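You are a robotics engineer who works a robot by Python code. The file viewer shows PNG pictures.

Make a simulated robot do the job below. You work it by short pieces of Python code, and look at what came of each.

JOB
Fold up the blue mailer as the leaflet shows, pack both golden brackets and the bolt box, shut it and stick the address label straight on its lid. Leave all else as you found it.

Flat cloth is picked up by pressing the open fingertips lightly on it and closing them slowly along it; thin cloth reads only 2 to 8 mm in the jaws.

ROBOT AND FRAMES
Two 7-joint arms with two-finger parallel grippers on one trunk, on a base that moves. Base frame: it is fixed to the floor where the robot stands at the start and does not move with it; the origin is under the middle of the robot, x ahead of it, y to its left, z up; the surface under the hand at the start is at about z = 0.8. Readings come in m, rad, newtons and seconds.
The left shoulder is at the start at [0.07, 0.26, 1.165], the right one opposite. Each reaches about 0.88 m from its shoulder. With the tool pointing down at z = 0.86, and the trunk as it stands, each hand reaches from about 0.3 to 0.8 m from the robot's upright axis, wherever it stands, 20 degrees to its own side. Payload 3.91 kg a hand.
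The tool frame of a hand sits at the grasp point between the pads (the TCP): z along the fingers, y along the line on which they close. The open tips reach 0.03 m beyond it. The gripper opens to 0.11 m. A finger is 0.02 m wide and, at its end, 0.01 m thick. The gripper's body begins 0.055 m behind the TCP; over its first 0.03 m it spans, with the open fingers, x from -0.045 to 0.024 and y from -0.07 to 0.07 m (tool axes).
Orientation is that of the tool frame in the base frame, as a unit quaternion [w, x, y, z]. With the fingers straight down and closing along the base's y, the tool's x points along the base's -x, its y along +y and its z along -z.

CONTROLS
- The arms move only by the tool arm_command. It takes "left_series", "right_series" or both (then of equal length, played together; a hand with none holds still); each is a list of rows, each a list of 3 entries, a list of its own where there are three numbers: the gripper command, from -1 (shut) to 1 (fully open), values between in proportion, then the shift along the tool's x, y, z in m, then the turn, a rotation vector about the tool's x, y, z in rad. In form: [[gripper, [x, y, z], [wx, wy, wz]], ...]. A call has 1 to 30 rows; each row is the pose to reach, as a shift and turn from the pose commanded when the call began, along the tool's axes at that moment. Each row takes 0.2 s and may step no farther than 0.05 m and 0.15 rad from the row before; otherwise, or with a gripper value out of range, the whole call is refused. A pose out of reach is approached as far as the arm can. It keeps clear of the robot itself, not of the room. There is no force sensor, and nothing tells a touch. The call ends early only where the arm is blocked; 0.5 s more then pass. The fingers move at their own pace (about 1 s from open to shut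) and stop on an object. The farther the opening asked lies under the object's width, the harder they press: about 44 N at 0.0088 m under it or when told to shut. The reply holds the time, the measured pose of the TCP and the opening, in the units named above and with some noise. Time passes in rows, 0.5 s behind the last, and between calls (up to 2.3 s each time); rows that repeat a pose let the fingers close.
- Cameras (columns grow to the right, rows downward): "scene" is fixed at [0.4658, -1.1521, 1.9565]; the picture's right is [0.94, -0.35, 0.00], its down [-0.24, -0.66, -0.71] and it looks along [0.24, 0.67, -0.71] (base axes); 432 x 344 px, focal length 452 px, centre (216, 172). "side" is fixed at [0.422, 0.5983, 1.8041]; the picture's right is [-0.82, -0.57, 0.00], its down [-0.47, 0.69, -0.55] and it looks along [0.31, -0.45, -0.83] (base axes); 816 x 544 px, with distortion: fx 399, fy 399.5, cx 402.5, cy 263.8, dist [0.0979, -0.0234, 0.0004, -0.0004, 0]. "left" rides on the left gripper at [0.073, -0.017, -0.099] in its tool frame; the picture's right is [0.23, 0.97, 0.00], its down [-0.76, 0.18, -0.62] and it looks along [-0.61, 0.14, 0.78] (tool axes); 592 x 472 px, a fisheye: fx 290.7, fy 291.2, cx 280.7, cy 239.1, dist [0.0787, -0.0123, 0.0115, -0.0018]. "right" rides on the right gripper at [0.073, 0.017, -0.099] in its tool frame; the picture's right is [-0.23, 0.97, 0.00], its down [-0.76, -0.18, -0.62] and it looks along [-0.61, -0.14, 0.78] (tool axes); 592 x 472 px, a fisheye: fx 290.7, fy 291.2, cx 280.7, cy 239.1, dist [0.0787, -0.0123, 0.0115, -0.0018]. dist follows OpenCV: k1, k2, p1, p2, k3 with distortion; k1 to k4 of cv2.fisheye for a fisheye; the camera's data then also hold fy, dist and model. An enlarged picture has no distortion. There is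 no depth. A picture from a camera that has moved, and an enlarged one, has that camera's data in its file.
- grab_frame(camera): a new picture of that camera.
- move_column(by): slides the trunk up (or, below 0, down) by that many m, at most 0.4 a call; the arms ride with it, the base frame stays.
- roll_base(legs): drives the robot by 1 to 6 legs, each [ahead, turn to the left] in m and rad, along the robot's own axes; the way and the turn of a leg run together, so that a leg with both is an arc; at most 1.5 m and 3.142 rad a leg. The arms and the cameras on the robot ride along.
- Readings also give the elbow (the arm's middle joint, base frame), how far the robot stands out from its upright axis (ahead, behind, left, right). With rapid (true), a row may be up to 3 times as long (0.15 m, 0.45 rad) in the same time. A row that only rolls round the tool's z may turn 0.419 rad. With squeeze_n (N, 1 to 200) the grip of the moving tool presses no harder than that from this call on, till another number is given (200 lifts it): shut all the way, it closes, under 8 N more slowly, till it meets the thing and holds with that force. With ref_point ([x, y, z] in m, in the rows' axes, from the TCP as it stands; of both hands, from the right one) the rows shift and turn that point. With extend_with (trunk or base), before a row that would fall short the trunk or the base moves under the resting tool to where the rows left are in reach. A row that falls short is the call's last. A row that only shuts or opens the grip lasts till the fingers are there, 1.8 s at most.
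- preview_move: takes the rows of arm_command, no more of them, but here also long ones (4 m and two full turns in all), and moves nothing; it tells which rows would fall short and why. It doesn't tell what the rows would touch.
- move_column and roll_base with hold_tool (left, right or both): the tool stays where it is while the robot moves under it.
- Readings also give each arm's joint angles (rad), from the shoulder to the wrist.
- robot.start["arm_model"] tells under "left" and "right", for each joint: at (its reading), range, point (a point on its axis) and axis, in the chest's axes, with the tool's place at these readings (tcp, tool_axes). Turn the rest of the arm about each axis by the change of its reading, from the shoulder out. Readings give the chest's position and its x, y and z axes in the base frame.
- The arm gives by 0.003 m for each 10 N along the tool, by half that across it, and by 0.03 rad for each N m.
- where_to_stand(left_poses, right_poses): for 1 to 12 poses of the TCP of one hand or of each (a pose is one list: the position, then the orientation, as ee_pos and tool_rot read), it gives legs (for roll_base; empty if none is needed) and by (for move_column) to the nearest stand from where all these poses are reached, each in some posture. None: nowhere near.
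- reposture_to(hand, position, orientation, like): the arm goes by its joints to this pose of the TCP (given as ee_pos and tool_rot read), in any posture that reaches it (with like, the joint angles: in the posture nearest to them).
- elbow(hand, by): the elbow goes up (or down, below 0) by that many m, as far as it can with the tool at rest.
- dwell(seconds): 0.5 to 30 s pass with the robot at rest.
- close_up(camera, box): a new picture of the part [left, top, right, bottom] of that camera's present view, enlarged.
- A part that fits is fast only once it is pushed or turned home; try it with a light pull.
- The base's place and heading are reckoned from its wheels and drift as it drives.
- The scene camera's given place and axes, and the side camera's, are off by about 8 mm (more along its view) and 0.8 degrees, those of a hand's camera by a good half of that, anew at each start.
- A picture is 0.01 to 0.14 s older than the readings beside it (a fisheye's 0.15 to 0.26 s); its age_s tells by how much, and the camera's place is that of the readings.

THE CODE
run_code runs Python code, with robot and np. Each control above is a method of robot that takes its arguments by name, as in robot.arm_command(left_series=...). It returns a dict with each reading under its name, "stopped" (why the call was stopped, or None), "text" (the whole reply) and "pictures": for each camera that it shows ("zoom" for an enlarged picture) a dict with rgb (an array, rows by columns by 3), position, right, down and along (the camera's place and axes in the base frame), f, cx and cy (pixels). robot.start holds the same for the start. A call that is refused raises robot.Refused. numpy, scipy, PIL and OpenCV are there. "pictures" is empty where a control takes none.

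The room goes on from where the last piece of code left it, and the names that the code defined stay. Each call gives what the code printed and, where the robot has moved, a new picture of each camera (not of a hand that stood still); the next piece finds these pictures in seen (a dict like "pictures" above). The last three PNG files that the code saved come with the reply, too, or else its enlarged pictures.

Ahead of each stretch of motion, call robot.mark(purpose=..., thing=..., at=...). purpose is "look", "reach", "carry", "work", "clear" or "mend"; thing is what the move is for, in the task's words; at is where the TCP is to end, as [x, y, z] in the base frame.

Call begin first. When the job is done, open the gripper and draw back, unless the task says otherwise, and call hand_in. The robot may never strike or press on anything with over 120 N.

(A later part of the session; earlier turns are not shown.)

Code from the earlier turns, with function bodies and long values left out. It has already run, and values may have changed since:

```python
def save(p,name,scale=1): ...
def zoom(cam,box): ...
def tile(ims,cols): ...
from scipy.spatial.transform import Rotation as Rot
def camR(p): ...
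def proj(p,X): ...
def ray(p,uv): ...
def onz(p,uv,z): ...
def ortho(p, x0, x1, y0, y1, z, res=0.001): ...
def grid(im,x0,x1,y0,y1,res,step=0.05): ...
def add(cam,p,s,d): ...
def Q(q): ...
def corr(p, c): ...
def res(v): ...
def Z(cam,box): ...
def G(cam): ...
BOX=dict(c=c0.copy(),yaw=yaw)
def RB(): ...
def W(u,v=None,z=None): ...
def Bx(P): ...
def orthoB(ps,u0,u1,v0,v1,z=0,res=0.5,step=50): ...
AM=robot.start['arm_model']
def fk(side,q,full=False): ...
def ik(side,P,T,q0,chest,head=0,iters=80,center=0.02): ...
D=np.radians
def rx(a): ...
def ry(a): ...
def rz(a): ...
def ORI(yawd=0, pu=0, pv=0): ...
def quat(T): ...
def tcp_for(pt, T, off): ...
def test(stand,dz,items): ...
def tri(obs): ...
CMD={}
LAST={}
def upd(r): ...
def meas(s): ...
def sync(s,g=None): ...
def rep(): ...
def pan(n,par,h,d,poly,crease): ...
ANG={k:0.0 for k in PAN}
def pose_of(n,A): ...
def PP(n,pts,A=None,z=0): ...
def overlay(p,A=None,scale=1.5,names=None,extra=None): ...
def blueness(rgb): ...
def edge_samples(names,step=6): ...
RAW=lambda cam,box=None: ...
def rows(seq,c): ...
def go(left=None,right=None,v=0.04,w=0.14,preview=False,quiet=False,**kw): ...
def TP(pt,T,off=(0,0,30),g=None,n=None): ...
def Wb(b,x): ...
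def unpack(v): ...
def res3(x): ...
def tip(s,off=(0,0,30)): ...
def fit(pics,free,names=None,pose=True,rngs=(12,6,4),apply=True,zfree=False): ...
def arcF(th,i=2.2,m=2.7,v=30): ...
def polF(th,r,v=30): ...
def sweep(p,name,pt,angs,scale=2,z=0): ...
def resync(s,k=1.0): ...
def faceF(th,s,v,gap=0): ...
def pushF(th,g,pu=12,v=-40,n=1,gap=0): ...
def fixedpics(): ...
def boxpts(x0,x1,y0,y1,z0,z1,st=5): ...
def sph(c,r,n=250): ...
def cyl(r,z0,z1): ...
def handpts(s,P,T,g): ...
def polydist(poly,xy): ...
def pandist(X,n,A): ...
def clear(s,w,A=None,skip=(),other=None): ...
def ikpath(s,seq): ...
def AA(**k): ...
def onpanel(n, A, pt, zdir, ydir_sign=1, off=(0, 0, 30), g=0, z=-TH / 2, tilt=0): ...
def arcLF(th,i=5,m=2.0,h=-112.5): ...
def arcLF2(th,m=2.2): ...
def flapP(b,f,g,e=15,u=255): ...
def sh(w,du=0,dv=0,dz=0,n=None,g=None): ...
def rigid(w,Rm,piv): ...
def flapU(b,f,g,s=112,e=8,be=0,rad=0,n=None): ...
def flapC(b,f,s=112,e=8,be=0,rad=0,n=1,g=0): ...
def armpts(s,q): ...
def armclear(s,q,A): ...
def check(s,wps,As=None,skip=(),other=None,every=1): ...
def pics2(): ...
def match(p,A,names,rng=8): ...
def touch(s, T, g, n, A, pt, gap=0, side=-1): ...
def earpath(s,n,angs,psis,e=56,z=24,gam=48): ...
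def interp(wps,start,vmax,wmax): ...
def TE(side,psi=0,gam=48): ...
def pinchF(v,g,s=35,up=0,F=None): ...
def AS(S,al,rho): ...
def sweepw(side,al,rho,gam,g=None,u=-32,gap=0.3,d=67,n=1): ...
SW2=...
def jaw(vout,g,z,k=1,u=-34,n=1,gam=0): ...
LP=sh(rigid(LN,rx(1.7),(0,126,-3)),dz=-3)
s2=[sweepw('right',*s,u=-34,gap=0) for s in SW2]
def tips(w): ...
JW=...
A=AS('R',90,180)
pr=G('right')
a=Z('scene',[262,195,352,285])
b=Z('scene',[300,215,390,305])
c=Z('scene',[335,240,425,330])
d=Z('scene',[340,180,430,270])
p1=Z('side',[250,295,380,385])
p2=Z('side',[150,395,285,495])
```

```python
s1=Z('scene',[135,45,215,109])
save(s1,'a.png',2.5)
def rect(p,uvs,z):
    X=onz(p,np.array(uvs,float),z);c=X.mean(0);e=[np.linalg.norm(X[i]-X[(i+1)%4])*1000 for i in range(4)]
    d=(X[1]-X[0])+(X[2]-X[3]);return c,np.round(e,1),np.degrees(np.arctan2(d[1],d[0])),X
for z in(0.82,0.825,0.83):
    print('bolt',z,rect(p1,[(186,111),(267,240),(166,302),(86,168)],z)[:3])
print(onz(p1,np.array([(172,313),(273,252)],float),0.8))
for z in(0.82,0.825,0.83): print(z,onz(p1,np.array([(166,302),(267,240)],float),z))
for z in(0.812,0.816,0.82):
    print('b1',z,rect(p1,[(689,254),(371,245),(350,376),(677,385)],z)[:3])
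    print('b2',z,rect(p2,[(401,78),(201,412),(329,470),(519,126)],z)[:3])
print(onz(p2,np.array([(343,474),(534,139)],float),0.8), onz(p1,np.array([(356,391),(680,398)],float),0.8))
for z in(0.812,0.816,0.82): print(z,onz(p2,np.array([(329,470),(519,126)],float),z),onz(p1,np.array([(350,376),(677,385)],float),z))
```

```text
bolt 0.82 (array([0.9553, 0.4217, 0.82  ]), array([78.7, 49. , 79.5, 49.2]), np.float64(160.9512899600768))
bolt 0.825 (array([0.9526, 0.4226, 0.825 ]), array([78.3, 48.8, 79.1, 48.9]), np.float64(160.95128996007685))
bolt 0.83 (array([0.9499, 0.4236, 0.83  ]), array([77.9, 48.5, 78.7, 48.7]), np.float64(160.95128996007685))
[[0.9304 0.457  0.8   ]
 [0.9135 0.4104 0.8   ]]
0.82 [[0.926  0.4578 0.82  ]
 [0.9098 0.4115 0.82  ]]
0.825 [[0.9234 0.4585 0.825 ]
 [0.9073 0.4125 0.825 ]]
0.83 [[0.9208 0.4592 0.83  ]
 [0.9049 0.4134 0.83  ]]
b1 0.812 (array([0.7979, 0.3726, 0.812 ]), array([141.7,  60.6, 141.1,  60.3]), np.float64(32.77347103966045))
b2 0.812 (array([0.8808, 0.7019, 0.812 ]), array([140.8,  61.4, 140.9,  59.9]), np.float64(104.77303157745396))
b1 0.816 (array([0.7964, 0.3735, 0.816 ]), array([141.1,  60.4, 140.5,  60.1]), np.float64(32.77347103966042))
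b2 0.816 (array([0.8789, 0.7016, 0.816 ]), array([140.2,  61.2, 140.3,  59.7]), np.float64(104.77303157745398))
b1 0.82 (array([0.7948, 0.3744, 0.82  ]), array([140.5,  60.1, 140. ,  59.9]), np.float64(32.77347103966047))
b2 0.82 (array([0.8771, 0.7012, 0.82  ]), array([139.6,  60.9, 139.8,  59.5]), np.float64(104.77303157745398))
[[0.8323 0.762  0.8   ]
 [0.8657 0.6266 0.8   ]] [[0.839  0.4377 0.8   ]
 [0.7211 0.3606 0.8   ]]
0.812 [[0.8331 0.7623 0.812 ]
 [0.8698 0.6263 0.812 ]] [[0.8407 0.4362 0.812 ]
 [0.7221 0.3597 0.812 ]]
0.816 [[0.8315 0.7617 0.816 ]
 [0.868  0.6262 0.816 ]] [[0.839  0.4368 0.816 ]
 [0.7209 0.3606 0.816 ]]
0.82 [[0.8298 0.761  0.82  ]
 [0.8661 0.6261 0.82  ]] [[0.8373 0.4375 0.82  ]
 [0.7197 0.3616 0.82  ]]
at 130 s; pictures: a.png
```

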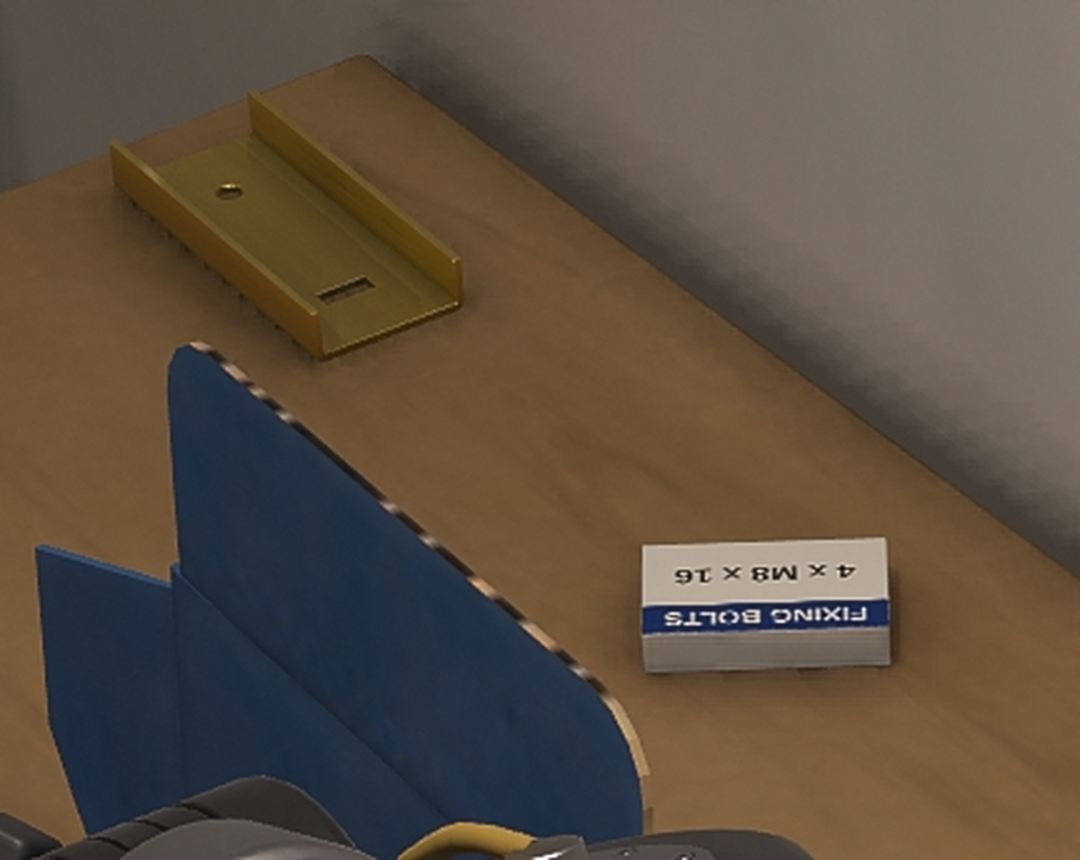

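```python
k=2.5
def T2(a,b,pa): 
    X,e=tri([(pa,np.array(a,float)),(s1,np.array(b,float)/k)]);print(X.round(4),e);return X
print('bolt');[T2(a,b,p1) for a,b in[((186,111),(889,627)),((267,240),(644,635)),((166,302),(642,545)),((86,168),(886,538)),((273,252),(645,672))]]
print('b2');[T2(a,b,p2) for a,b in[((401,78),(460,259)),((201,412),(251,91)),((329,470),(110,143)),((519,126),(315,314)),((534,139),(322,361))]]
for uvb,uvt in[((645,672),(644,635)),((890,664),(889,627)),((322,361),(316,314)),((461,304),(460,259))]:
    X=onz(s1,np.array(uvb)/k,0.8)
    zs=np.arange(0.8,0.84,0.0005);d=[np.linalg.norm(proj(s1,np.r_[X[:2],z])-np.array(uvt)/k) for z in zs];print(X.round(4),zs[np.argmin(d)])
```

```text
bolt
[0.9865 0.3849 0.8162] [0.1, 0.1]
[0.9118 0.4108 0.8163] [0.2, 0.2]
[0.9272 0.4574 0.8175] [0.1, 0.1]
[1.0028 0.4314 0.817 ] [0.1, 0.1]
[0.9118 0.4108 0.8023] [0.5, 0.5]
b2
[0.9229 0.6411 0.8208] [0.3, 0.3]
[0.887  0.7759 0.8217] [0.9, 0.9]
[0.8295 0.7609 0.8213] [0.2, 0.2]
[0.8657 0.6261 0.8211] [0.1, 0.1]
[0.8658 0.6266 0.8016] [0.8, 0.8]
[0.9122 0.4136 0.8   ] 0.8144999999999984
[0.9873 0.3874 0.8   ] 0.8144999999999984
[0.8672 0.6296 0.8   ] 0.818999999999998
[0.9226 0.6457 0.8   ] 0.8179999999999981
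at 130 s; pictures: none, as the robot has not moved
```

```python
print(np.round(AM['left']['range'],2).tolist());print(np.round(AM['right']['range'],2).tolist())
sd=G('side')
print('table far edge',[Bx(x).round(0) for x in onz(sd,np.array([(149,481),(270,281),(388,82)],float),0.8)])
print('table front edge',[Bx(x).round(0) for x in onz(sd,np.array([(473,540),(490,440),(541,180)],float),0.8)])
IT={'b1':(np.array([0.7948,0.3744]),32.8),'b2':(np.array([0.8765,0.7011]),104.8),'bolt':(np.array([0.957,0.4212]),-19.0)}
by=np.degrees(BOX['yaw'])
def itemB(n): return Bx(np.r_[IT[n][0],0.8]),IT[n][1]-by
for n in IT: print(n,itemB(n))
def flange(c,yaw,z=5,g=None):  # grip the flange on the tool side that ends up at the front (yaw 270)
    T=ORI(yaw);d=rz(yaw-270)@np.array([-28.5,0,0]);return TP(np.array(c)+d+[0,0,z],T,g=g)
c,a=itemB('b1');G1=flange(c,180+a);c,a=itemB('b2');G2=flange(c,180+a);c,a=itemB('bolt');G3=TP(c+[0,0,3],ORI(270+a))
P1=flange((44,-30,0),270);P2=flange((-24,-30,0),270);P3=TP((0,76,3),ORI(270))
poses=[G1,G2,G3,P1,P2,P3,sh(G2,dz=100),sh(G3,dz=100),sh(P2,dz=110)]
print([Bx(w[0]).round(0) for w in poses])
r=robot.where_to_stand(left_poses=[[float(x) for x in np.r_[w[0],quat(w[1])]] for w in poses]);print(r['text'])
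ch=np.array(LAST['chest position']);ax=np.array(LAST['chest axes'])[0];hd=np.arctan2(ax[1],ax[0]);print(ch,hd)
q0=np.array(LAST['left_joint angles'])
for fwd,turn,dz in[(0.10,0,0),(0.13,0,0),(0.16,0,0),(0.19,0,0),(0.1,-0.2,0),(0.13,-0.2,0),(0.13,0,-0.06)]:
    c2=ch+[fwd*np.cos(hd+turn/2),fwd*np.sin(hd+turn/2),dz]
    o=[ik('left',w[0],w[1],q0,c2,hd+turn) for w in poses]
    print(fwd,turn,dz,[(round(e*1000),round(q[3],2),round(m,2)) for q,e,m in o])
```

```text
[[-1.15, 2.97], [-0.4, 2.57], [-2.57, 2.57], [0.03, 2.51], [-1.47, 1.47], [-2.01, 2.01], [-3.0, 3.0]]
[[-1.15, 2.97], [-0.4, 2.57], [-2.57, 2.57], [0.03, 2.51], [-1.47, 1.47], [-2.01, 2.01], [-3.0, 3.0]]
table far edge [array([478., 684.,  -3.]), array([498., 158.,  -3.]), array([ 522., -889.,   -3.])]
table front edge [array([-210.,  558.,   -3.]), array([-205.,  366.,   -3.]), array([-187., -520.,   -3.])]
b1 (array([226.0994, 288.9507,  -3.2008]), np.float64(17.836754187537466))
b2 (array([389.3828, 583.4779,  -3.2008]), np.float64(89.83675418753747))
bolt (array([394.8832, 292.2838,  -3.2008]), np.float64(-33.96324581246253))
[array([217., 316.,  32.]), array([361., 584.,  32.]), array([395., 292.,  30.]), array([ 16., -30.,  35.]), array([-53., -30.,  35.]), array([-0., 76., 33.]), array([361., 584., 132.]), array([395., 292., 130.]), array([-53., -30., 145.])]
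legs: [[0.0, 0.464], [0.1677, 0.0], [0.0, -0.726]]
by: -0.1
[0.2069 0.0213 1.1556] 0.20778978815456078
0.1 0 0 [(0, np.float64(1.68), np.float64(0.27)), (121, np.float64(0.36), np.float64(0.02)), (73, np.float64(0.42), np.float64(0.02)), (0, np.float64(1.71), np.float64(0.06)), (22, np.float64(1.86), np.float64(0.02)), (0, np.float64(2.1), np.float64(0.28)), (168, np.float64(0.47), np.float64(0.02)), (65, np.float64(0.52), np.float64(0.02)), (0, np.float64(1.95), np.float64(0.03))]
0.13 0 0 [(0, np.float64(1.82), np.float64(0.27)), (0, np.float64(0.49), np.float64(0.27)), (0, np.float64(0.6), np.float64(0.23)), (0, np.float64(1.79), np.float64(0.03)), (47, np.float64(1.92), np.float64(0.02)), (0, np.float64(2.18), np.float64(0.23)), (0, np.float64(0.58), np.float64(0.15)), (0, np.float64(0.75), np.float64(0.19)), (18, np.float64(2.01), np.float64(0.02))]
0.16 0 0 [(0, np.float64(1.94), np.float64(0.26)), (0, np.float64(0.79), np.float64(0.18)), (0, np.float64(0.94), np.float64(0.23)), (12, np.float64(1.86), np.float64(0.02)), (78, np.float64(1.97), np.float64(0.02)), (0, np.float64(2.25), np.float64(0.17)), (0, np.float64(0.88), np.float64(0.1)), (0, np.float64(1.05), np.float64(0.2)), (46, np.float64(2.07), np.float64(0.02))]
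0.19 0 0 [(0, np.float64(2.07), np.float64(0.26)), (0, np.float64(1.05), np.float64(0.19)), (0, np.float64(1.18), np.float64(0.25)), (36, np.float64(1.92), np.float64(0.02)), (110, np.float64(2.02), np.float64(0.02)), (0, np.float64(2.32), np.float64(0.1)), (0, np.float64(1.12), np.float64(0.1)), (0, np.float64(1.27), np.float64(0.22)), (78, np.float64(2.12), np.float64(0.02))]
0.1 -0.2 0 [(0, np.float64(1.9), np.float64(0.22)), (0, np.float64(0.5), np.float64(0.21)), (0, np.float64(0.83), np.float64(0.2)), (0, np.float64(1.94), np.float64(0.27)), (0, np.float64(2.07), np.float64(0.15)), (0, np.float64(2.31), np.float64(0.2)), (0, np.float64(0.56), np.float64(0.07)), (0, np.float64(0.94), np.float64(0.15)), (0, np.float64(2.16), np.float64(0.2))]
0.13 -0.2 0 [(0, np.float64(2.02), np.float64(0.21)), (0, np.float64(0.8), np.float64(0.16)), (0, np.float64(1.1), np.float64(0.22)), (0, np.float64(2.02), np.float64(0.23)), (0, np.float64(2.13), np.float64(0.09)), (0, np.float64(2.39), np.float64(0.13)), (0, np.float64(0.86), np.float64(0.03)), (0, np.float64(1.18), np.float64(0.17)), (0, np.float64(2.22), np.float64(0.15))]
0.13 0 -0.06 [(0, np.float64(1.88), np.float64(0.25)), (0, np.float64(0.55), np.float64(0.18)), (0, np.float64(0.71), np.float64(0.2)), (0, np.float64(1.85), np.float64(0.05)), (39, np.float64(1.99), np.float64(0.02)), (0, np.float64(2.25), np.float64(0.25)), (34, np.float64(0.52), np.float64(0.02)), (0, np.float64(0.76), np.float64(0.18)), (0, np.float64(2.01), np.float64(0.05))]
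at 130 s; pictures: scene, side
```

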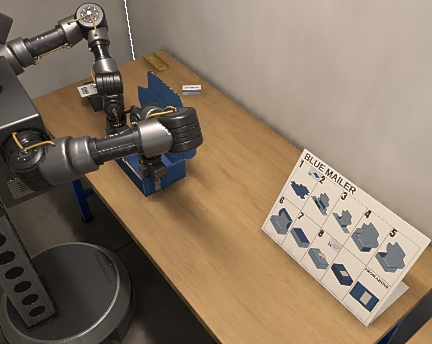

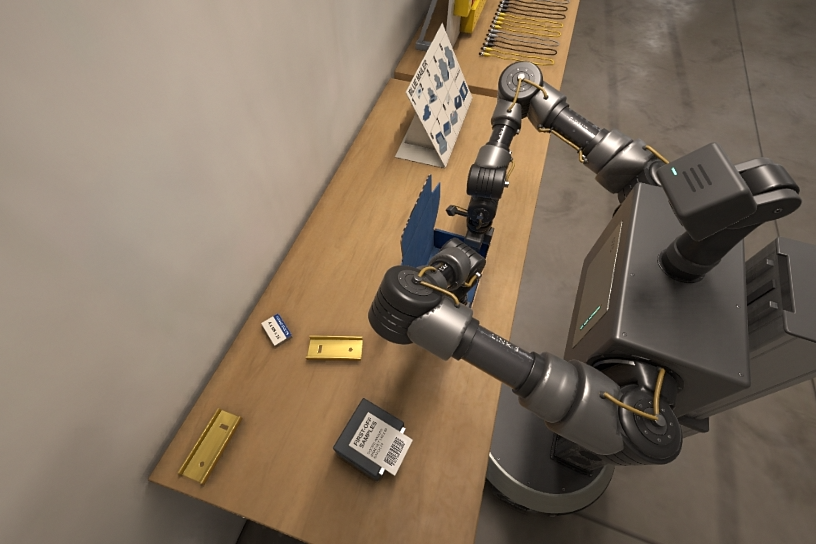

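```python
def AL(phi=88,f=0,t=0,fl=None,fr=None):
    A=dict(ANG);A['lid']=180-A['B']-phi;A['LFL']=f if fl is None else fl;A['LFR']=f if fr is None else fr;A['T']=t;return A
# phi: lid elevation above the closed position
def flapP(side,A,beta=45,s=85,d=48,g=0,back=0):
    k=1 if side=='left' else -1;b=D(beta)
    return onpanel('LFL' if k>0 else 'LFR',A,(165.5+s+back*np.cos(b),k*(115+d+back*np.sin(b))),(-np.cos(b),-k*np.sin(b)),k,g=g)
def tuckP(side,A,gam=90,d=45,v=70,g=0,back=0,sig=1):
    k=1 if side=='left' else -1;b=D(gam)
    return onpanel('T',A,(325.5+d+back*np.cos(b),k*(v+back*np.sin(b))),(-np.cos(b),-k*np.sin(b)),k*sig,g=g)
def stance(u,v,yawrel,dz=0): 
    c=W(u,v,0);c[2]=1.156+dz;return c,BOX['yaw']+D(yawrel)
def ikseq(s,seq,st,q0,iters=60):
    q=np.array(q0);out=[]
    for w in seq:
        q,e,m=ik(s,w[0],w[1],q,st[0],st[1],iters=iters);out.append((q,e,m))
    return out
def show(o):
    for q,e,m in o: print('   ',q.round(2),'e %.0f m %.2f'%(e*1000,m))
ANG['B']=88;ANG['lid']=0
qL0=np.array(LAST['left_joint angles']);qR0=np.array(LAST['right_joint angles'])
seqA=[AL(92,0,65),AL(92,30,65),AL(90,60,65),AL(85,92,65),AL(70,92,65),AL(55,92,65),AL(43,92,65)]
for st_ in[(-435,100,-3),(-560,110,-3),(-620,110,-3)]:
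    st=stance(*st_);print(st_)
    for s,q0 in(('left',qL0),('right',qR0)):
        print(s);show(ikseq(s,[flapP(s,A,45) for A in seqA],st,q0))
```

```text
(-435, 100, -3)
left
    [ 1.63  0.74 -1.57  1.89 -0.84  0.32 -1.77] e 0 m 0.62
    [ 1.63  0.74 -1.52  2.27 -0.93 -0.27 -1.08] e 0 m 0.24
    [ 2.08  0.21 -2.01  2.48 -1.11 -0.71  0.18] e 0 m 0.03
    [ 2.22 -0.38 -2.07  2.35 -1.44 -0.38  1.27] e 10 m 0.02
    [ 2.14 -0.38 -2.27  2.46 -1.45 -0.36  2.01] e 303 m 0.02
    [ 1.84 -0.38 -2.38  2.32 -1.45  0.03  2.38] e 569 m 0.02
    [ 1.53 -0.38 -2.55  2.07 -1.45  0.32  2.38] e 738 m 0.02
right
    [ 1.75  0.92 -1.75  1.66 -0.95  0.69 -2.21] e 0 m 0.52
    [ 1.56  1.12 -1.44  2.11 -0.91  0.14 -1.59] e 0 m 0.40
    [ 1.75  1.01 -1.64  2.49 -1.03 -0.48 -0.77] e 0 m 0.03
    [ 2.26 -0.16 -2.53  2.49 -1.24 -0.91  1.19] e 118 m 0.02
    [ 1.38  0.72 -1.94  2.49 -0.05 -1.92 -1.25] e 123 m 0.02
    [ 0.74  0.66 -1.29  2.49 -1.09 -1.99 -0.78] e 95 m 0.02
    [ 0.56  0.57 -1.3   2.49 -1.45 -1.99 -0.42] e 223 m 0.02
(-560, 110, -3)
left
    [ 1.71  0.5  -1.76  1.3  -0.8   0.63 -2.  ] e 0 m 0.67
    [ 1.59  0.63 -1.5   1.77 -0.89 -0.06 -1.42] e 0 m 0.58
    [ 1.78  0.43 -1.72  2.02 -1.05 -0.56 -0.54] e 0 m 0.41
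    [ 2.07 -0.15 -2.13  1.94 -1.29 -0.49  0.62] e 0 m 0.18
    [ 2.05 -0.38 -2.37  2.04 -1.45 -0.66  1.19] e 49 m 0.02
    [ 1.83 -0.38 -2.55  1.98 -1.45 -0.57  1.87] e 354 m 0.02
    [ 1.58 -0.38 -2.55  1.68 -1.45 -0.43  2.06] e 542 m 0.02
right
    [ 1.83  0.55 -2.16  1.   -0.72  1.11 -2.3 ] e 0 m 0.41
    [ 1.64  0.88 -1.57  1.59 -0.89  0.32 -1.81] e 0 m 0.58
    [ 1.59  0.9  -1.49  2.01 -0.96 -0.32 -1.14] e 0 m 0.51
    [ 1.96  0.46 -2.04  2.19 -1.22 -0.75  0.11] e 0 m 0.25
    [ 2.   -0.04 -2.55  2.32 -1.45 -1.16  1.13] e 42 m 0.02
    [ 1.85 -0.38 -2.55  2.35 -1.45 -0.82  2.4 ] e 477 m 0.02
    [ 1.63 -0.38 -2.55  2.17 -1.45 -0.42  2.51] e 622 m 0.02
(-620, 110, -3)
left
    [ 1.74  0.31 -1.95  0.9  -0.72  0.9  -2.06] e 0 m 0.61
    [ 1.6   0.54 -1.53  1.49 -0.87  0.07 -1.56] e 0 m 0.60
    [ 1.68  0.43 -1.61  1.78 -1.01 -0.49 -0.81] e 0 m 0.45
    [ 1.95 -0.04 -2.05  1.71 -1.26 -0.53  0.29] e 0 m 0.20
    [ 1.94 -0.25 -2.28  1.83 -1.42 -0.78  0.79] e 0 m 0.05
    [ 1.81 -0.38 -2.55  1.78 -1.45 -0.81  1.44] e 184 m 0.02
    [ 1.53 -0.38 -2.55  1.47 -1.45 -0.81  1.78] e 407 m 0.02
right
    [ 1.72  0.35 -2.39  0.54 -0.2   1.43 -1.93] e 0 m 0.17
    [ 1.69  0.72 -1.68  1.28 -0.85  0.46 -1.9 ] e 0 m 0.62
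    [ 1.57  0.8  -1.48  1.76 -0.92 -0.25 -1.28] e 0 m 0.55
    [ 1.81  0.52 -1.85  1.94 -1.16 -0.72 -0.24] e 0 m 0.31
    [ 1.6   0.57 -1.77  2.09 -1.19 -1.2  -0.21] e 0 m 0.27
    [ 1.64  0.42 -2.17  2.09 -1.12 -1.61  0.1 ] e 0 m 0.35
    [ 1.51  0.36 -2.24  1.97 -1.12 -1.92  0.21] e 0 m 0.08
at 130 s; pictures: none, as the robot has not moved
```

```python
import time
def elbowof(s,q,st):
    p,t,pts,axs=fk(s,q,True);Rc=Rot.from_euler('z',st[1]).as_matrix();return Bx(pts@Rc.T+st[0])
print(np.round(elbowof('left',qL0,(ch,hd))));print(np.round(fk('left',qL0,True)[3],2))
rng=np.random.default_rng(0)
def allik(s,w,st,n=40,center=0.0):
    rg=np.array(AM[s]['range']);S=[]
    for i in range(n):
        q,e,m=ik(s,w[0],w[1],rg[:,0]+rng.random(7)*(rg[:,1]-rg[:,0]),st[0],st[1],iters=40,center=center)
        if e<0.001: S.append((q,m))
    return S
t0=time.time()
st=stance(-600,110,-3)
for s in('left','right'):
    for A in(seqA[0],seqA[3],seqA[-1]):
        S=allik(s,flapP(s,A,45),st,40);S.sort(key=lambda x:x[0][2]);print(s,A['lid'],A['LFL'],len(S))
        for q,m in S[::max(1,len(S)//7)]: print('    ',q.round(2),round(m,2),elbowof(s,q,st)[3].round(0))
print(time.time()-t0)
```

```text
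[[-353.  283.  352.]
 [-349.  355.  353.]
 [-239.  351.  379.]
 [  21.  314.  425.]
 [ -35.  121.  306.]
 [ -34.  121.  228.]
 [ -34.  122.  173.]]
[[ 0.   -1.   -0.  ]
 [-0.23 -0.    0.97]
 [-0.97 -0.02 -0.23]
 [ 0.2   0.48 -0.86]
 [-0.93  0.37 -0.  ]
 [ 0.37  0.93  0.01]
 [-0.   -0.01  1.  ]]
left 0 0 9
     [ 1.91  0.32 -2.47  1.15  0.09  0.87 -1.46] 0.09 [-159.  447.  451.]
     [ 1.91  0.32 -2.46  1.15  0.07  0.87 -1.48] 0.11 [-159.  448.  450.]
     [ 1.9   0.33 -2.41  1.15 -0.01  0.87 -1.53] 0.16 [-159.  451.  447.]
     [ 1.82  0.38 -2.12  1.12 -0.43  0.85 -1.82] 0.45 [-157.  462.  425.]
     [ 1.75  0.38 -1.91  1.06 -0.7   0.8  -2.02] 0.65 [-153.  461.  407.]
     [ 1.69  0.37 -1.76  1.   -0.9   0.75 -2.16] 0.56 [-150.  457.  392.]
     [ 1.58  0.31 -1.37  0.79 -1.3   0.54 -2.49] 0.16 [-143.  432.  362.]
     [ 1.56  0.29 -1.28  0.73 -1.38  0.47 -2.56] 0.08 [-142.  424.  357.]
     [ 1.54  0.26 -1.18  0.67 -1.45  0.4  -2.62] 0.02 [-140.  417.  353.]
left 7 92 17
     [ 2.28 -0.35 -2.55  1.85 -0.76 -0.33  0.61] 0.02 [-243.  206.  562.]
     [ 2.21 -0.26 -2.42  1.84 -0.91 -0.38  0.55] 0.15 [-220.  235.  550.]
     [ 2.   -0.07 -2.09  1.79 -1.27 -0.52  0.41] 0.2 [-172.  293.  494.]
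     [ 1.9  -0.03 -1.95  1.77 -1.4  -0.58  0.36] 0.06 [-159.  309.  465.]
     [ 1.87 -0.01 -1.91  1.77 -1.45 -0.6   0.35] 0.02 [-155.  313.  456.]
     [ 1.87 -0.01 -1.91  1.77 -1.45 -0.6   0.35] 0.02 [-155.  313.  456.]
     [ 1.87 -0.01 -1.91  1.77 -1.45 -0.6   0.35] 0.02 [-155.  313.  456.]
     [ 0.88  0.07 -0.9   1.88  0.04 -1.88 -2.22] 0.13 [-212.  352.  126.]
     [ 0.71 -0.27 -0.29  1.81 -1.14 -1.97 -1.72] 0.03 [-263.  243.   99.]
left 49 92 3
     [ 0.22 -0.14 -0.92  1.81  1.07 -0.29  2.8 ] 0.2 [-421.  284.   -5.]
     [ 0.08 -0.27 -0.69  1.83  0.8  -0.21  2.7 ] 0.13 [-470.  242.   -3.]
     [ 0.05 -0.31 -0.63  1.84  0.73 -0.19  2.67] 0.09 [-482.  229.    0.]
right 0 0 13
     [ 1.81  0.44 -2.46  0.8  -0.01  1.3  -1.77] 0.11 [-205. -315.  411.]
     [ 1.79  0.42 -2.35  0.75 -0.38  1.31 -2.07] 0.22 [-201. -306.  410.]
     [ 1.71  0.27 -2.31  0.41 -0.93  1.47 -2.58] 0.25 [-178. -251.  385.]
     [ 1.72  0.27 -2.31  0.41 -0.93  1.47 -2.58] 0.25 [-179. -252.  386.]
     [ 1.72  0.27 -2.31  0.41 -0.93  1.47 -2.58] 0.25 [-179. -252.  386.]
     [ 1.72  0.28 -2.3   0.44 -0.91  1.45 -2.56] 0.27 [-180. -256.  388.]
     [ 1.72  0.28 -2.3   0.44 -0.91  1.45 -2.56] 0.27 [-180. -256.  388.]
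     [ 1.78  0.4  -2.3   0.69 -0.56  1.33 -2.22] 0.27 [-196. -297.  406.]
     [ 1.72  0.29 -2.29  0.45 -0.9   1.44 -2.55] 0.27 [-181. -258.  389.]
     [ 1.49  0.31 -2.27  0.15  0.99  1.7  -0.85] 0.11 [-185. -266.  302.]
     [ 1.48  0.31 -2.26  0.14  0.99  1.72 -0.85] 0.1 [-184. -265.  301.]
     [ 1.46  0.28 -2.19  0.05  0.97  1.79 -0.87] 0.02 [-182. -252.  293.]
     [ 1.43  0.23  1.04  0.05 -0.97 -1.88  2.27] 0.02 [-190. -285.  316.]
right 7 92 7
     [ 2.21  0.23 -2.55  2.05 -0.65 -0.63  0.04] 0.02 [-234. -241.  555.]
     [ 2.03  0.42 -2.19  2.04 -0.96 -0.68 -0.06] 0.37 [-224. -303.  494.]
     [ 1.93  0.48 -2.02  2.03 -1.1  -0.71 -0.1 ] 0.37 [-221. -321.  461.]
     [ 1.68  0.55 -1.63  2.01 -1.39 -0.78 -0.18] 0.08 [-216. -341.  387.]
     [ 1.63  0.55 -1.55  2.   -1.45 -0.8  -0.19] 0.02 [-215. -342.  372.]
     [ 1.63  0.55 -1.55  2.   -1.45 -0.8  -0.19] 0.02 [-215. -342.  372.]
     [ 1.63  0.55 -1.55  2.   -1.45 -0.8  -0.19] 0.02 [-215. -342.  372.]
right 49 92 6
     [ 1.62  0.28 -2.5   2.06 -0.7  -1.94  0.02] 0.07 [-179. -260.  348.]
     [ 1.52  0.37 -2.28  2.05 -0.99 -1.97  0.09] 0.04 [-191. -289.  313.]
     [ 1.45  0.41 -2.17  2.04 -1.14 -1.99  0.13] 0.02 [-199. -300.  292.]
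     [ 0.69  0.56 -1.57  2.02  1.45 -0.65 -2.95] 0.02 [-339. -339.   92.]
     [ 0.69  0.56 -1.57  2.02  1.45 -0.65 -2.95] 0.02 [-339. -339.   92.]
     [-0.02 -0.3   0.08  2.07 -0.14 -0.46  2.93] 0.07 [-514.  -44.  -10.]
9.421684741973877
at 130 s; pictures: none, as the robot has not moved
```

```python
def flapS(side,A,tiltmax,beta=45,s=85,d=48,g=0):
    # pinch that pivots about the pad centre once the hand's tilt reaches tiltmax
    phi=180-A['B']-A['lid'];w=flapP(side,A,beta,s,d,g);ex=max(0,beta+90-phi-tiltmax) if A['LFL']>80 else 0
    c=Bx(w[0]+w[1]@np.array([0,0,0.014]));return rigid(w,ry(ex),c)
w=flapS('left',AL(43,92,65),65);print((RB().T@w[1]).round(2))
seqT=[AL(92,0,t) for t in(0,25,50,75,105)]
seqF=[AL(92,0,65),AL(92,30,65),AL(90,60,65),AL(85,92,65),AL(75,92,65),AL(65,92,65),AL(54,92,65),AL(43,92,65)]
def score(o): return (round(max(e for q,e,m in o)*1000),round(min(m for q,e,m in o),2))
t0=time.time()
for u_ in(-520,-580,-640):
  for v_,yr in((110,-3),(60,0),(0,0),(110,-12)):
    for dz in(0,-0.1):
        st=stance(u_,v_,yr,dz);r=[]
        r.append(score(ikseq('right',[tuckP('right',A,60,30,75,sig=-1) for A in seqT],st,qR0+[0,0,0,-.8,0,.5,.8],40)))
        for tm in(60,70):
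            r.append(score(ikseq('left',[flapS('left',A,tm) for A in seqF],st,qL0+[0,.4,0,-.6,0,.5,-2],40)))
            r.append(score(ikseq('right',[flapS('right',A,tm) for A in seqF],st,qR0+[0,0,0,-.8,0,.8,-2],40)))
        print(u_,v_,yr,dz,[(a,float(b)) for a,b in r])
print(time.time()-t0)
```

```text
[[ 0.42  0.03  0.91]
 [ 0.02 -1.    0.02]
 [ 0.91  0.01 -0.42]]
-520 110 -3 0 [(0, 0.56), (154, 0.02), (297, 0.02), (359, 0.02), (451, 0.02)]
-520 110 -3 -0.1 [(0, 0.53), (38, 0.02), (87, 0.02), (187, 0.02), (356, 0.02)]
-520 60 0 0 [(0, 0.48), (153, 0.02), (232, 0.02), (355, 0.02), (414, 0.02)]
-520 60 0 -0.1 [(0, 0.45), (14, 0.02), (81, 0.02), (205, 0.02), (275, 0.02)]
-520 0 0 0 [(0, 0.46), (142, 0.02), (142, 0.02), (359, 0.02), (360, 0.02)]
-520 0 0 -0.1 [(0, 0.43), (7, 0.02), (7, 0.02), (244, 0.02), (245, 0.02)]
-520 110 -12 0 [(0, 0.58), (159, 0.02), (36, 0.02), (316, 0.02), (347, 0.02)]
-520 110 -12 -0.1 [(0, 0.59), (31, 0.02), (0, 0.08), (188, 0.02), (170, 0.02)]
-580 110 -3 0 [(0, 0.59), (14, 0.02), (0, 0.08), (179, 0.02), (352, 0.02)]
-580 110 -3 -0.1 [(0, 0.62), (0, 0.09), (0, 0.15), (75, 0.02), (160, 0.02)]
-580 60 0 0 [(0, 0.57), (0, 0.02), (32, 0.02), (152, 0.02), (293, 0.02)]
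-580 60 0 -0.1 [(0, 0.56), (0, 0.12), (0, 0.14), (52, 0.02), (154, 0.02)]
-580 0 0 0 [(0, 0.6), (0, 0.02), (0, 0.02), (183, 0.02), (182, 0.02)]
-580 0 0 -0.1 [(0, 0.57), (0, 0.13), (0, 0.13), (31, 0.02), (31, 0.02)]
-580 110 -12 0 [(0, 0.54), (16, 0.02), (0, 0.2), (166, 0.02), (0, 0.2)]
-580 110 -12 -0.1 [(0, 0.44), (0, 0.08), (0, 0.19), (77, 0.02), (0, 0.13)]
-640 110 -3 0 [(0, 0.29), (0, 0.07), (10, 0.17), (11, 0.02), (10, 0.17)]
-640 110 -3 -0.1 [(1905, 0.02), (0, 0.14), (14, 0.17), (0, 0.03), (14, 0.17)]
-640 60 0 0 [(0, 0.53), (0, 0.1), (0, 0.16), (0, 0.02), (27, 0.02)]
-640 60 0 -0.1 [(0, 0.44), (0, 0.16), (0, 0.17), (0, 0.05), (0, 0.08)]
-640 0 0 0 [(0, 0.54), (0, 0.12), (0, 0.12), (13, 0.02), (13, 0.02)]
-640 0 0 -0.1 [(0, 0.46), (0, 0.18), (0, 0.18), (0, 0.06), (0, 0.06)]
-640 110 -12 0 [(46, 0.33), (0, 0.03), (54, 0.2), (97, 0.02), (54, 0.2)]
-640 110 -12 -0.1 [(55, 0.02), (0, 0.11), (57, 0.22), (0, 0.02), (57, 0.22)]
33.526474952697754
at 130 s; pictures: none, as the robot has not moved
```

```python
robot.mark(purpose='clear',thing='side walls of the blue mailer',at=[float(x) for x in W(-34,122,62)])
Lw=[TP((-33.5,122.5,7),ORI(180),g=22,n=2),TP((-33.5,121,32),ORI(180),g=30,n=2)]
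Rw=[TP((-35,-122.1,14),ORI(180),g=22,n=2),TP((-35,-121,34),ORI(180),g=30,n=2)]
go(left=Lw,right=Rw)
pl=G('left');pr=G('right')
save(overlay(pl),'a.png');save(overlay(pr),'b.png')
save(tile([Z('left',[440,170,592,322])['rgb'],Z('right',[0,170,152,322])['rgb']],2),'c.png')
```

```text
left tcp [-33.3 120.8  62.1] err [ 0.2 -0.2  0.1] rot [ 0.2  0.1 -0. ] w 29.6 q [ 1.85  0.03 -2.03  2.06 -1.05  0.05  0.46]
right tcp [ -37.1 -120.4   65.2] err [-2.1  0.6  1.2] rot [0.  0.  0.1] w 30.0 q [ 1.84  0.48 -2.06  2.26 -1.14 -0.04  0.09]
t 130.9 base [0.2071, 0.0181, 0.201] chest [0.2096, 0.0214, 1.155] stopped None
at 131 s; pictures: scene, right, left, side, a.png, b.png, c.png
```

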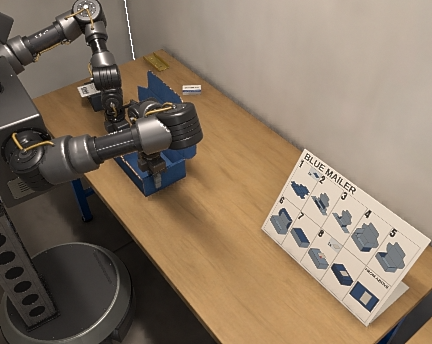

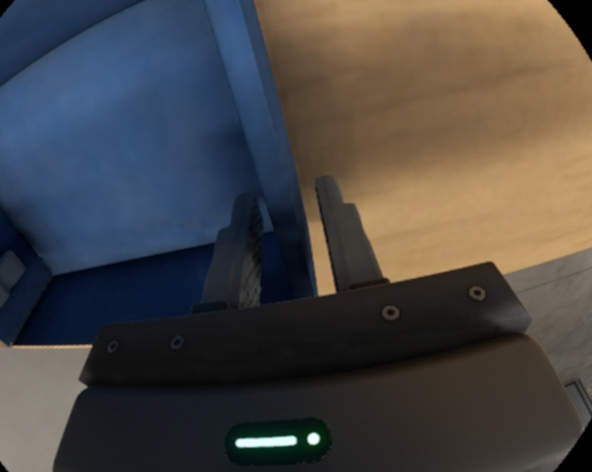

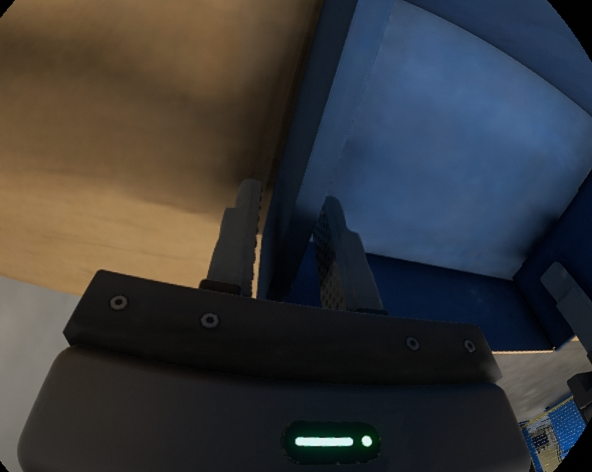

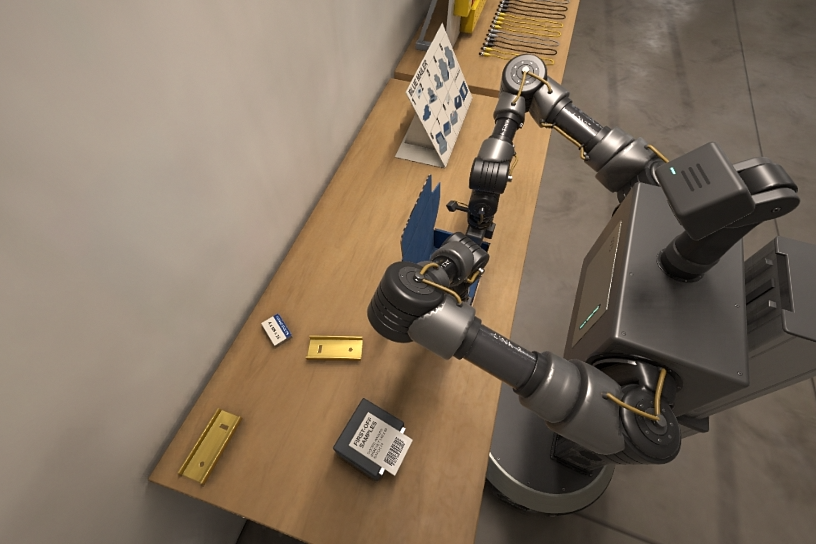

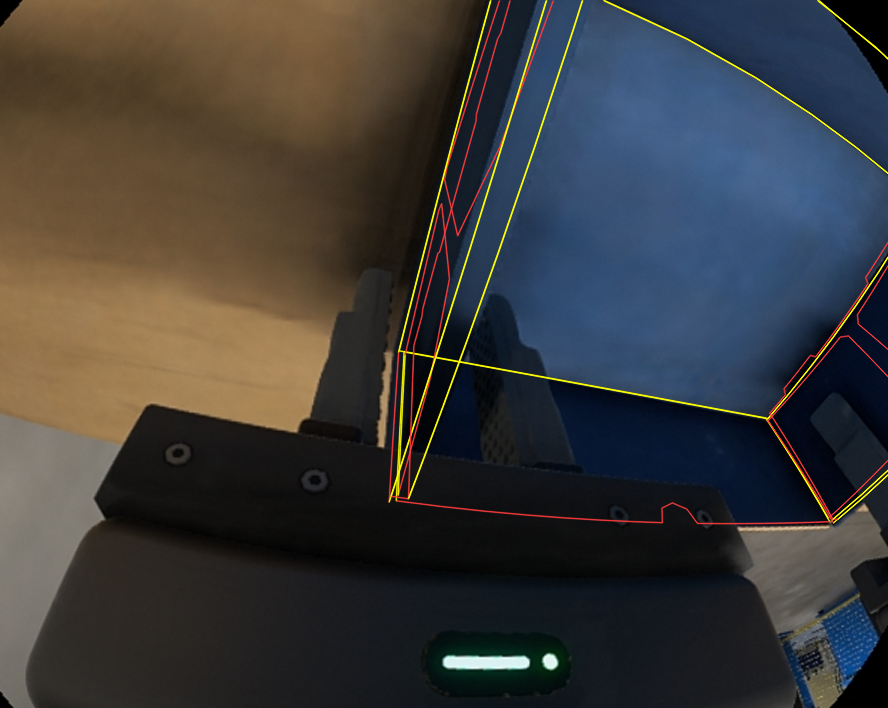

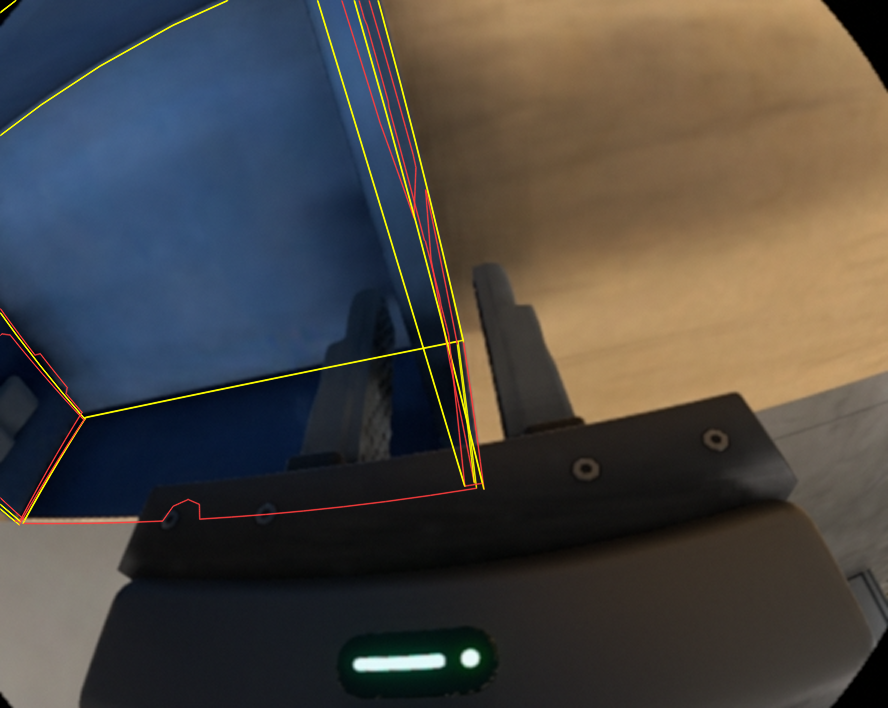

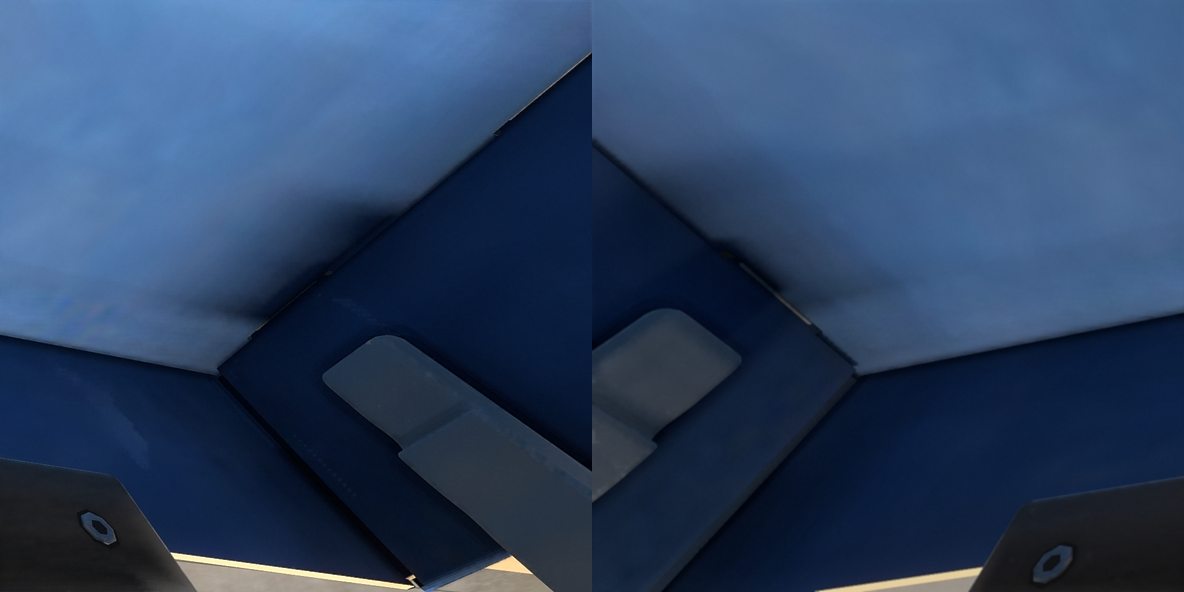

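```python
resync('right')
def base_after(legs):
    ch=np.array(LAST['chest position']);ax=np.array(LAST['chest axes'])[0];h=np.arctan2(ax[1],ax[0]);p=ch[:2].copy();h0=h
    for a,t in legs:
        L=a if abs(t)<1e-6 else 2*a/t*np.sin(t/2);p=p+L*np.array([np.cos(h+t/2),np.sin(h+t/2)]);h+=t
    R=Rot.from_euler('z',h-h0).as_matrix()
    fw=lambda w:(np.r_[p,ch[2]]+R@(w[0]-ch),R@w[1],w[2]);bw=lambda w:(ch+R.T@(w[0]-np.r_[p,ch[2]]),R.T@w[1],w[2])
    return fw,bw,(np.r_[p,ch[2]],h)
LEG1=[[0.13,-0.2]]
fw,bw,st1=base_after(LEG1);print(Bx(st1[0]),np.degrees(st1[1]-BOX['yaw']))
H1=bw(sh(G1,dz=125,g=24));print(Bx(H1[0]))
Lw=[TP((-33.5,122,70),ORI(180),g=30,n=1),TP((-33.5,126,108),ORI(180),g=30,n=1),TP((-32,165,126),ORI(182),g=30,n=1),TP((-22,255,130),ORI(190),g=28,n=2),H1+(5,)]
Rw=[TP((-37,-122,72),ORI(180),g=30,n=1),TP((-38,-126,110),ORI(180),g=30,n=1),TP((-45,-155,140),ORI(180),g=30,n=1),TP((-80,-260,190),ORI(180),g=24,n=4)]
check('left',interp(Lw,CMD['left'],.04,.14),every=2);check('right',interp(Rw,CMD['right'],.04,.14),every=2)
for k in(0.33,0.66,1):
    f_,_,_=base_after([[0.13*k,-0.2*k]]);print(k,clear('left',f_(H1)),clear('right',f_(Rw[-1])),Bx(f_(Rw[-1])[0]).round(0))
go(left=Lw,right=Rw,preview=True)
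```

```text
[-302.1437   79.1793  351.7992] -14.522530212568292
[ 31.6908 434.4091 156.7992]
0 [-34. 122. 100.] {'body': ('LFL', 17.5), 'fing': ('OL', 9.6)} ('base', 45.0) [ 1.9   0.06 -1.94  2.09 -1.11  0.12  0.48] ik 0.000
2 [-32. 165. 156.] {'body': ('LFL', 40.3), 'fing': ('ML', 44.4)} ('base', 45.0) [ 2.04  0.2  -1.91  2.2  -1.11  0.24  0.5 ] ik 0.000
4 [-22. 255. 160.] {'body': ('base', 45.0), 'fing': ('base', 45.0)} ('base', 45.0) [ 2.07  0.46 -1.96  2.31 -1.16  0.22  0.48] ik 0.000
6 [ -1. 327. 159.] {'body': ('base', 45.0), 'fing': ('base', 45.0)} ('base', 45.0) [ 2.08  0.66 -2.01  2.28 -1.22  0.22  0.37] ik 0.000
8 [ 21. 399. 157.] {'body': ('base', 45.0), 'fing': ('base', 45.0)} ('base', 45.0) [ 2.1   0.83 -2.07  2.19 -1.29  0.23  0.23] ik 0.000
9 [ 32. 434. 157.] {'body': ('base', 45.0), 'fing': ('base', 45.0)} ('base', 45.0) [ 2.11  0.9  -2.1   2.12 -1.33  0.23  0.15] ik 0.000
0 [ -37. -122.  102.] {'body': ('LFR', 21.5), 'fing': ('OR', 9.6)} ('base', 45.0) [ 1.92  0.5  -2.01  2.29 -1.18  0.06  0.11] ik 0.000
2 [ -45. -155.  170.] {'body': ('base', 45.0), 'fing': ('base', 45.0)} ('base', 45.0) [ 2.11  0.62 -1.98  2.35 -1.21  0.25  0.06] ik 0.000
4 [ -62. -208.  195.] {'body': ('base', 45.0), 'fing': ('base', 45.0)} ('base', 45.0) [ 2.22  0.78 -2.01  2.41 -1.27  0.33 -0.05] ik 0.000
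6 [ -80. -260.  220.] {'body': ('base', 45.0), 'fing': ('base', 45.0)} ('base', 45.0) [ 2.35  0.94 -2.05  2.42 -1.36  0.42 -0.22] ik 0.000
0.33 {'body': ('base', 45.0), 'fing': ('base', 45.0)} {'body': ('base', 45.0), 'fing': ('base', 45.0)} [ -62. -286.  220.]
0.66 {'body': ('base', 45.0), 'fing': ('base', 45.0)} {'body': ('base', 45.0), 'fing': ('base', 45.0)} [ -45. -313.  220.]
1 {'body': ('base', 45.0), 'fing': ('base', 45.0)} {'body': ('base', 45.0), 'fing': ('base', 45.0)} [ -30. -342.  220.]
10 rows: every row is in reach
at 131 s; pictures: scene, side
```

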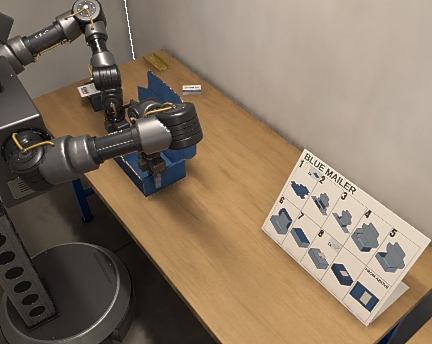

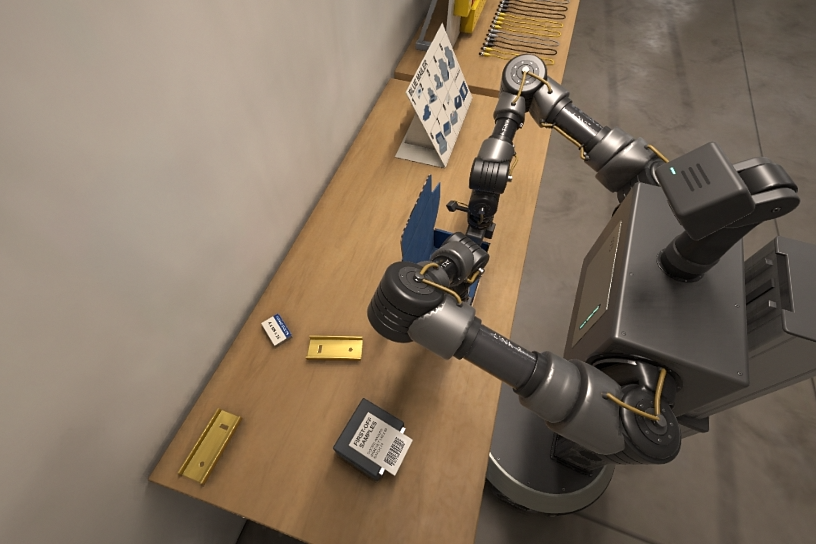

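```python
robot.mark(purpose='reach',thing='first golden bracket',at=[float(x) for x in G1[0]])
go(left=Lw,right=Rw)
ps=pics2()
fit(ps,['F','B','lid','LFL','LFR','T'],names=['base','F','B','lid','T','LFL','LFR','OL','OR','ML','MR'])
plab=G('left');plabz=Z('left',[130,120,430,400])
save(overlay(ps[0]),'a.png');save(overlay(ps[1],scale=2.5),'b.png');save(plabz,'c.png',1.5)
```

```text
left tcp [ 32.7 436.1 155.9] err [ 1.   1.7 -0.9] rot [-0.2 -0.  -0.1] w 24.0 q [ 2.17  0.89 -2.18  2.12 -1.27  0.24  0.14]
right tcp [ -79.1 -259.9  218.7] err [ 0.9  0.1 -1.3] rot [0.  0.  0.2] w 23.5 q [ 2.4   0.92 -2.14  2.41 -1.31  0.41 -0.22]
t 134.0 base [0.2071, 0.0181, 0.201] chest [0.2085, 0.0205, 1.1539] stopped None
shift uv [0.9 0.2 0. ] yaw -0.11 {'F': (np.float64(76.5), np.float64(1.0)), 'B': (np.float64(87.4), np.float64(0.9)), 'lid': (np.float64(-2.6), np.float64(1.3)), 'LFL': (np.float64(0.7), np.float64(0.9)), 'LFR': (np.float64(0.3), np.float64(0.8)), 'T': (np.float64(3.5), np.float64(0.7))} n [143, 99] rms 0.45
at 134 s; pictures: scene, right, left, side, a.png, b.png, c.png
```

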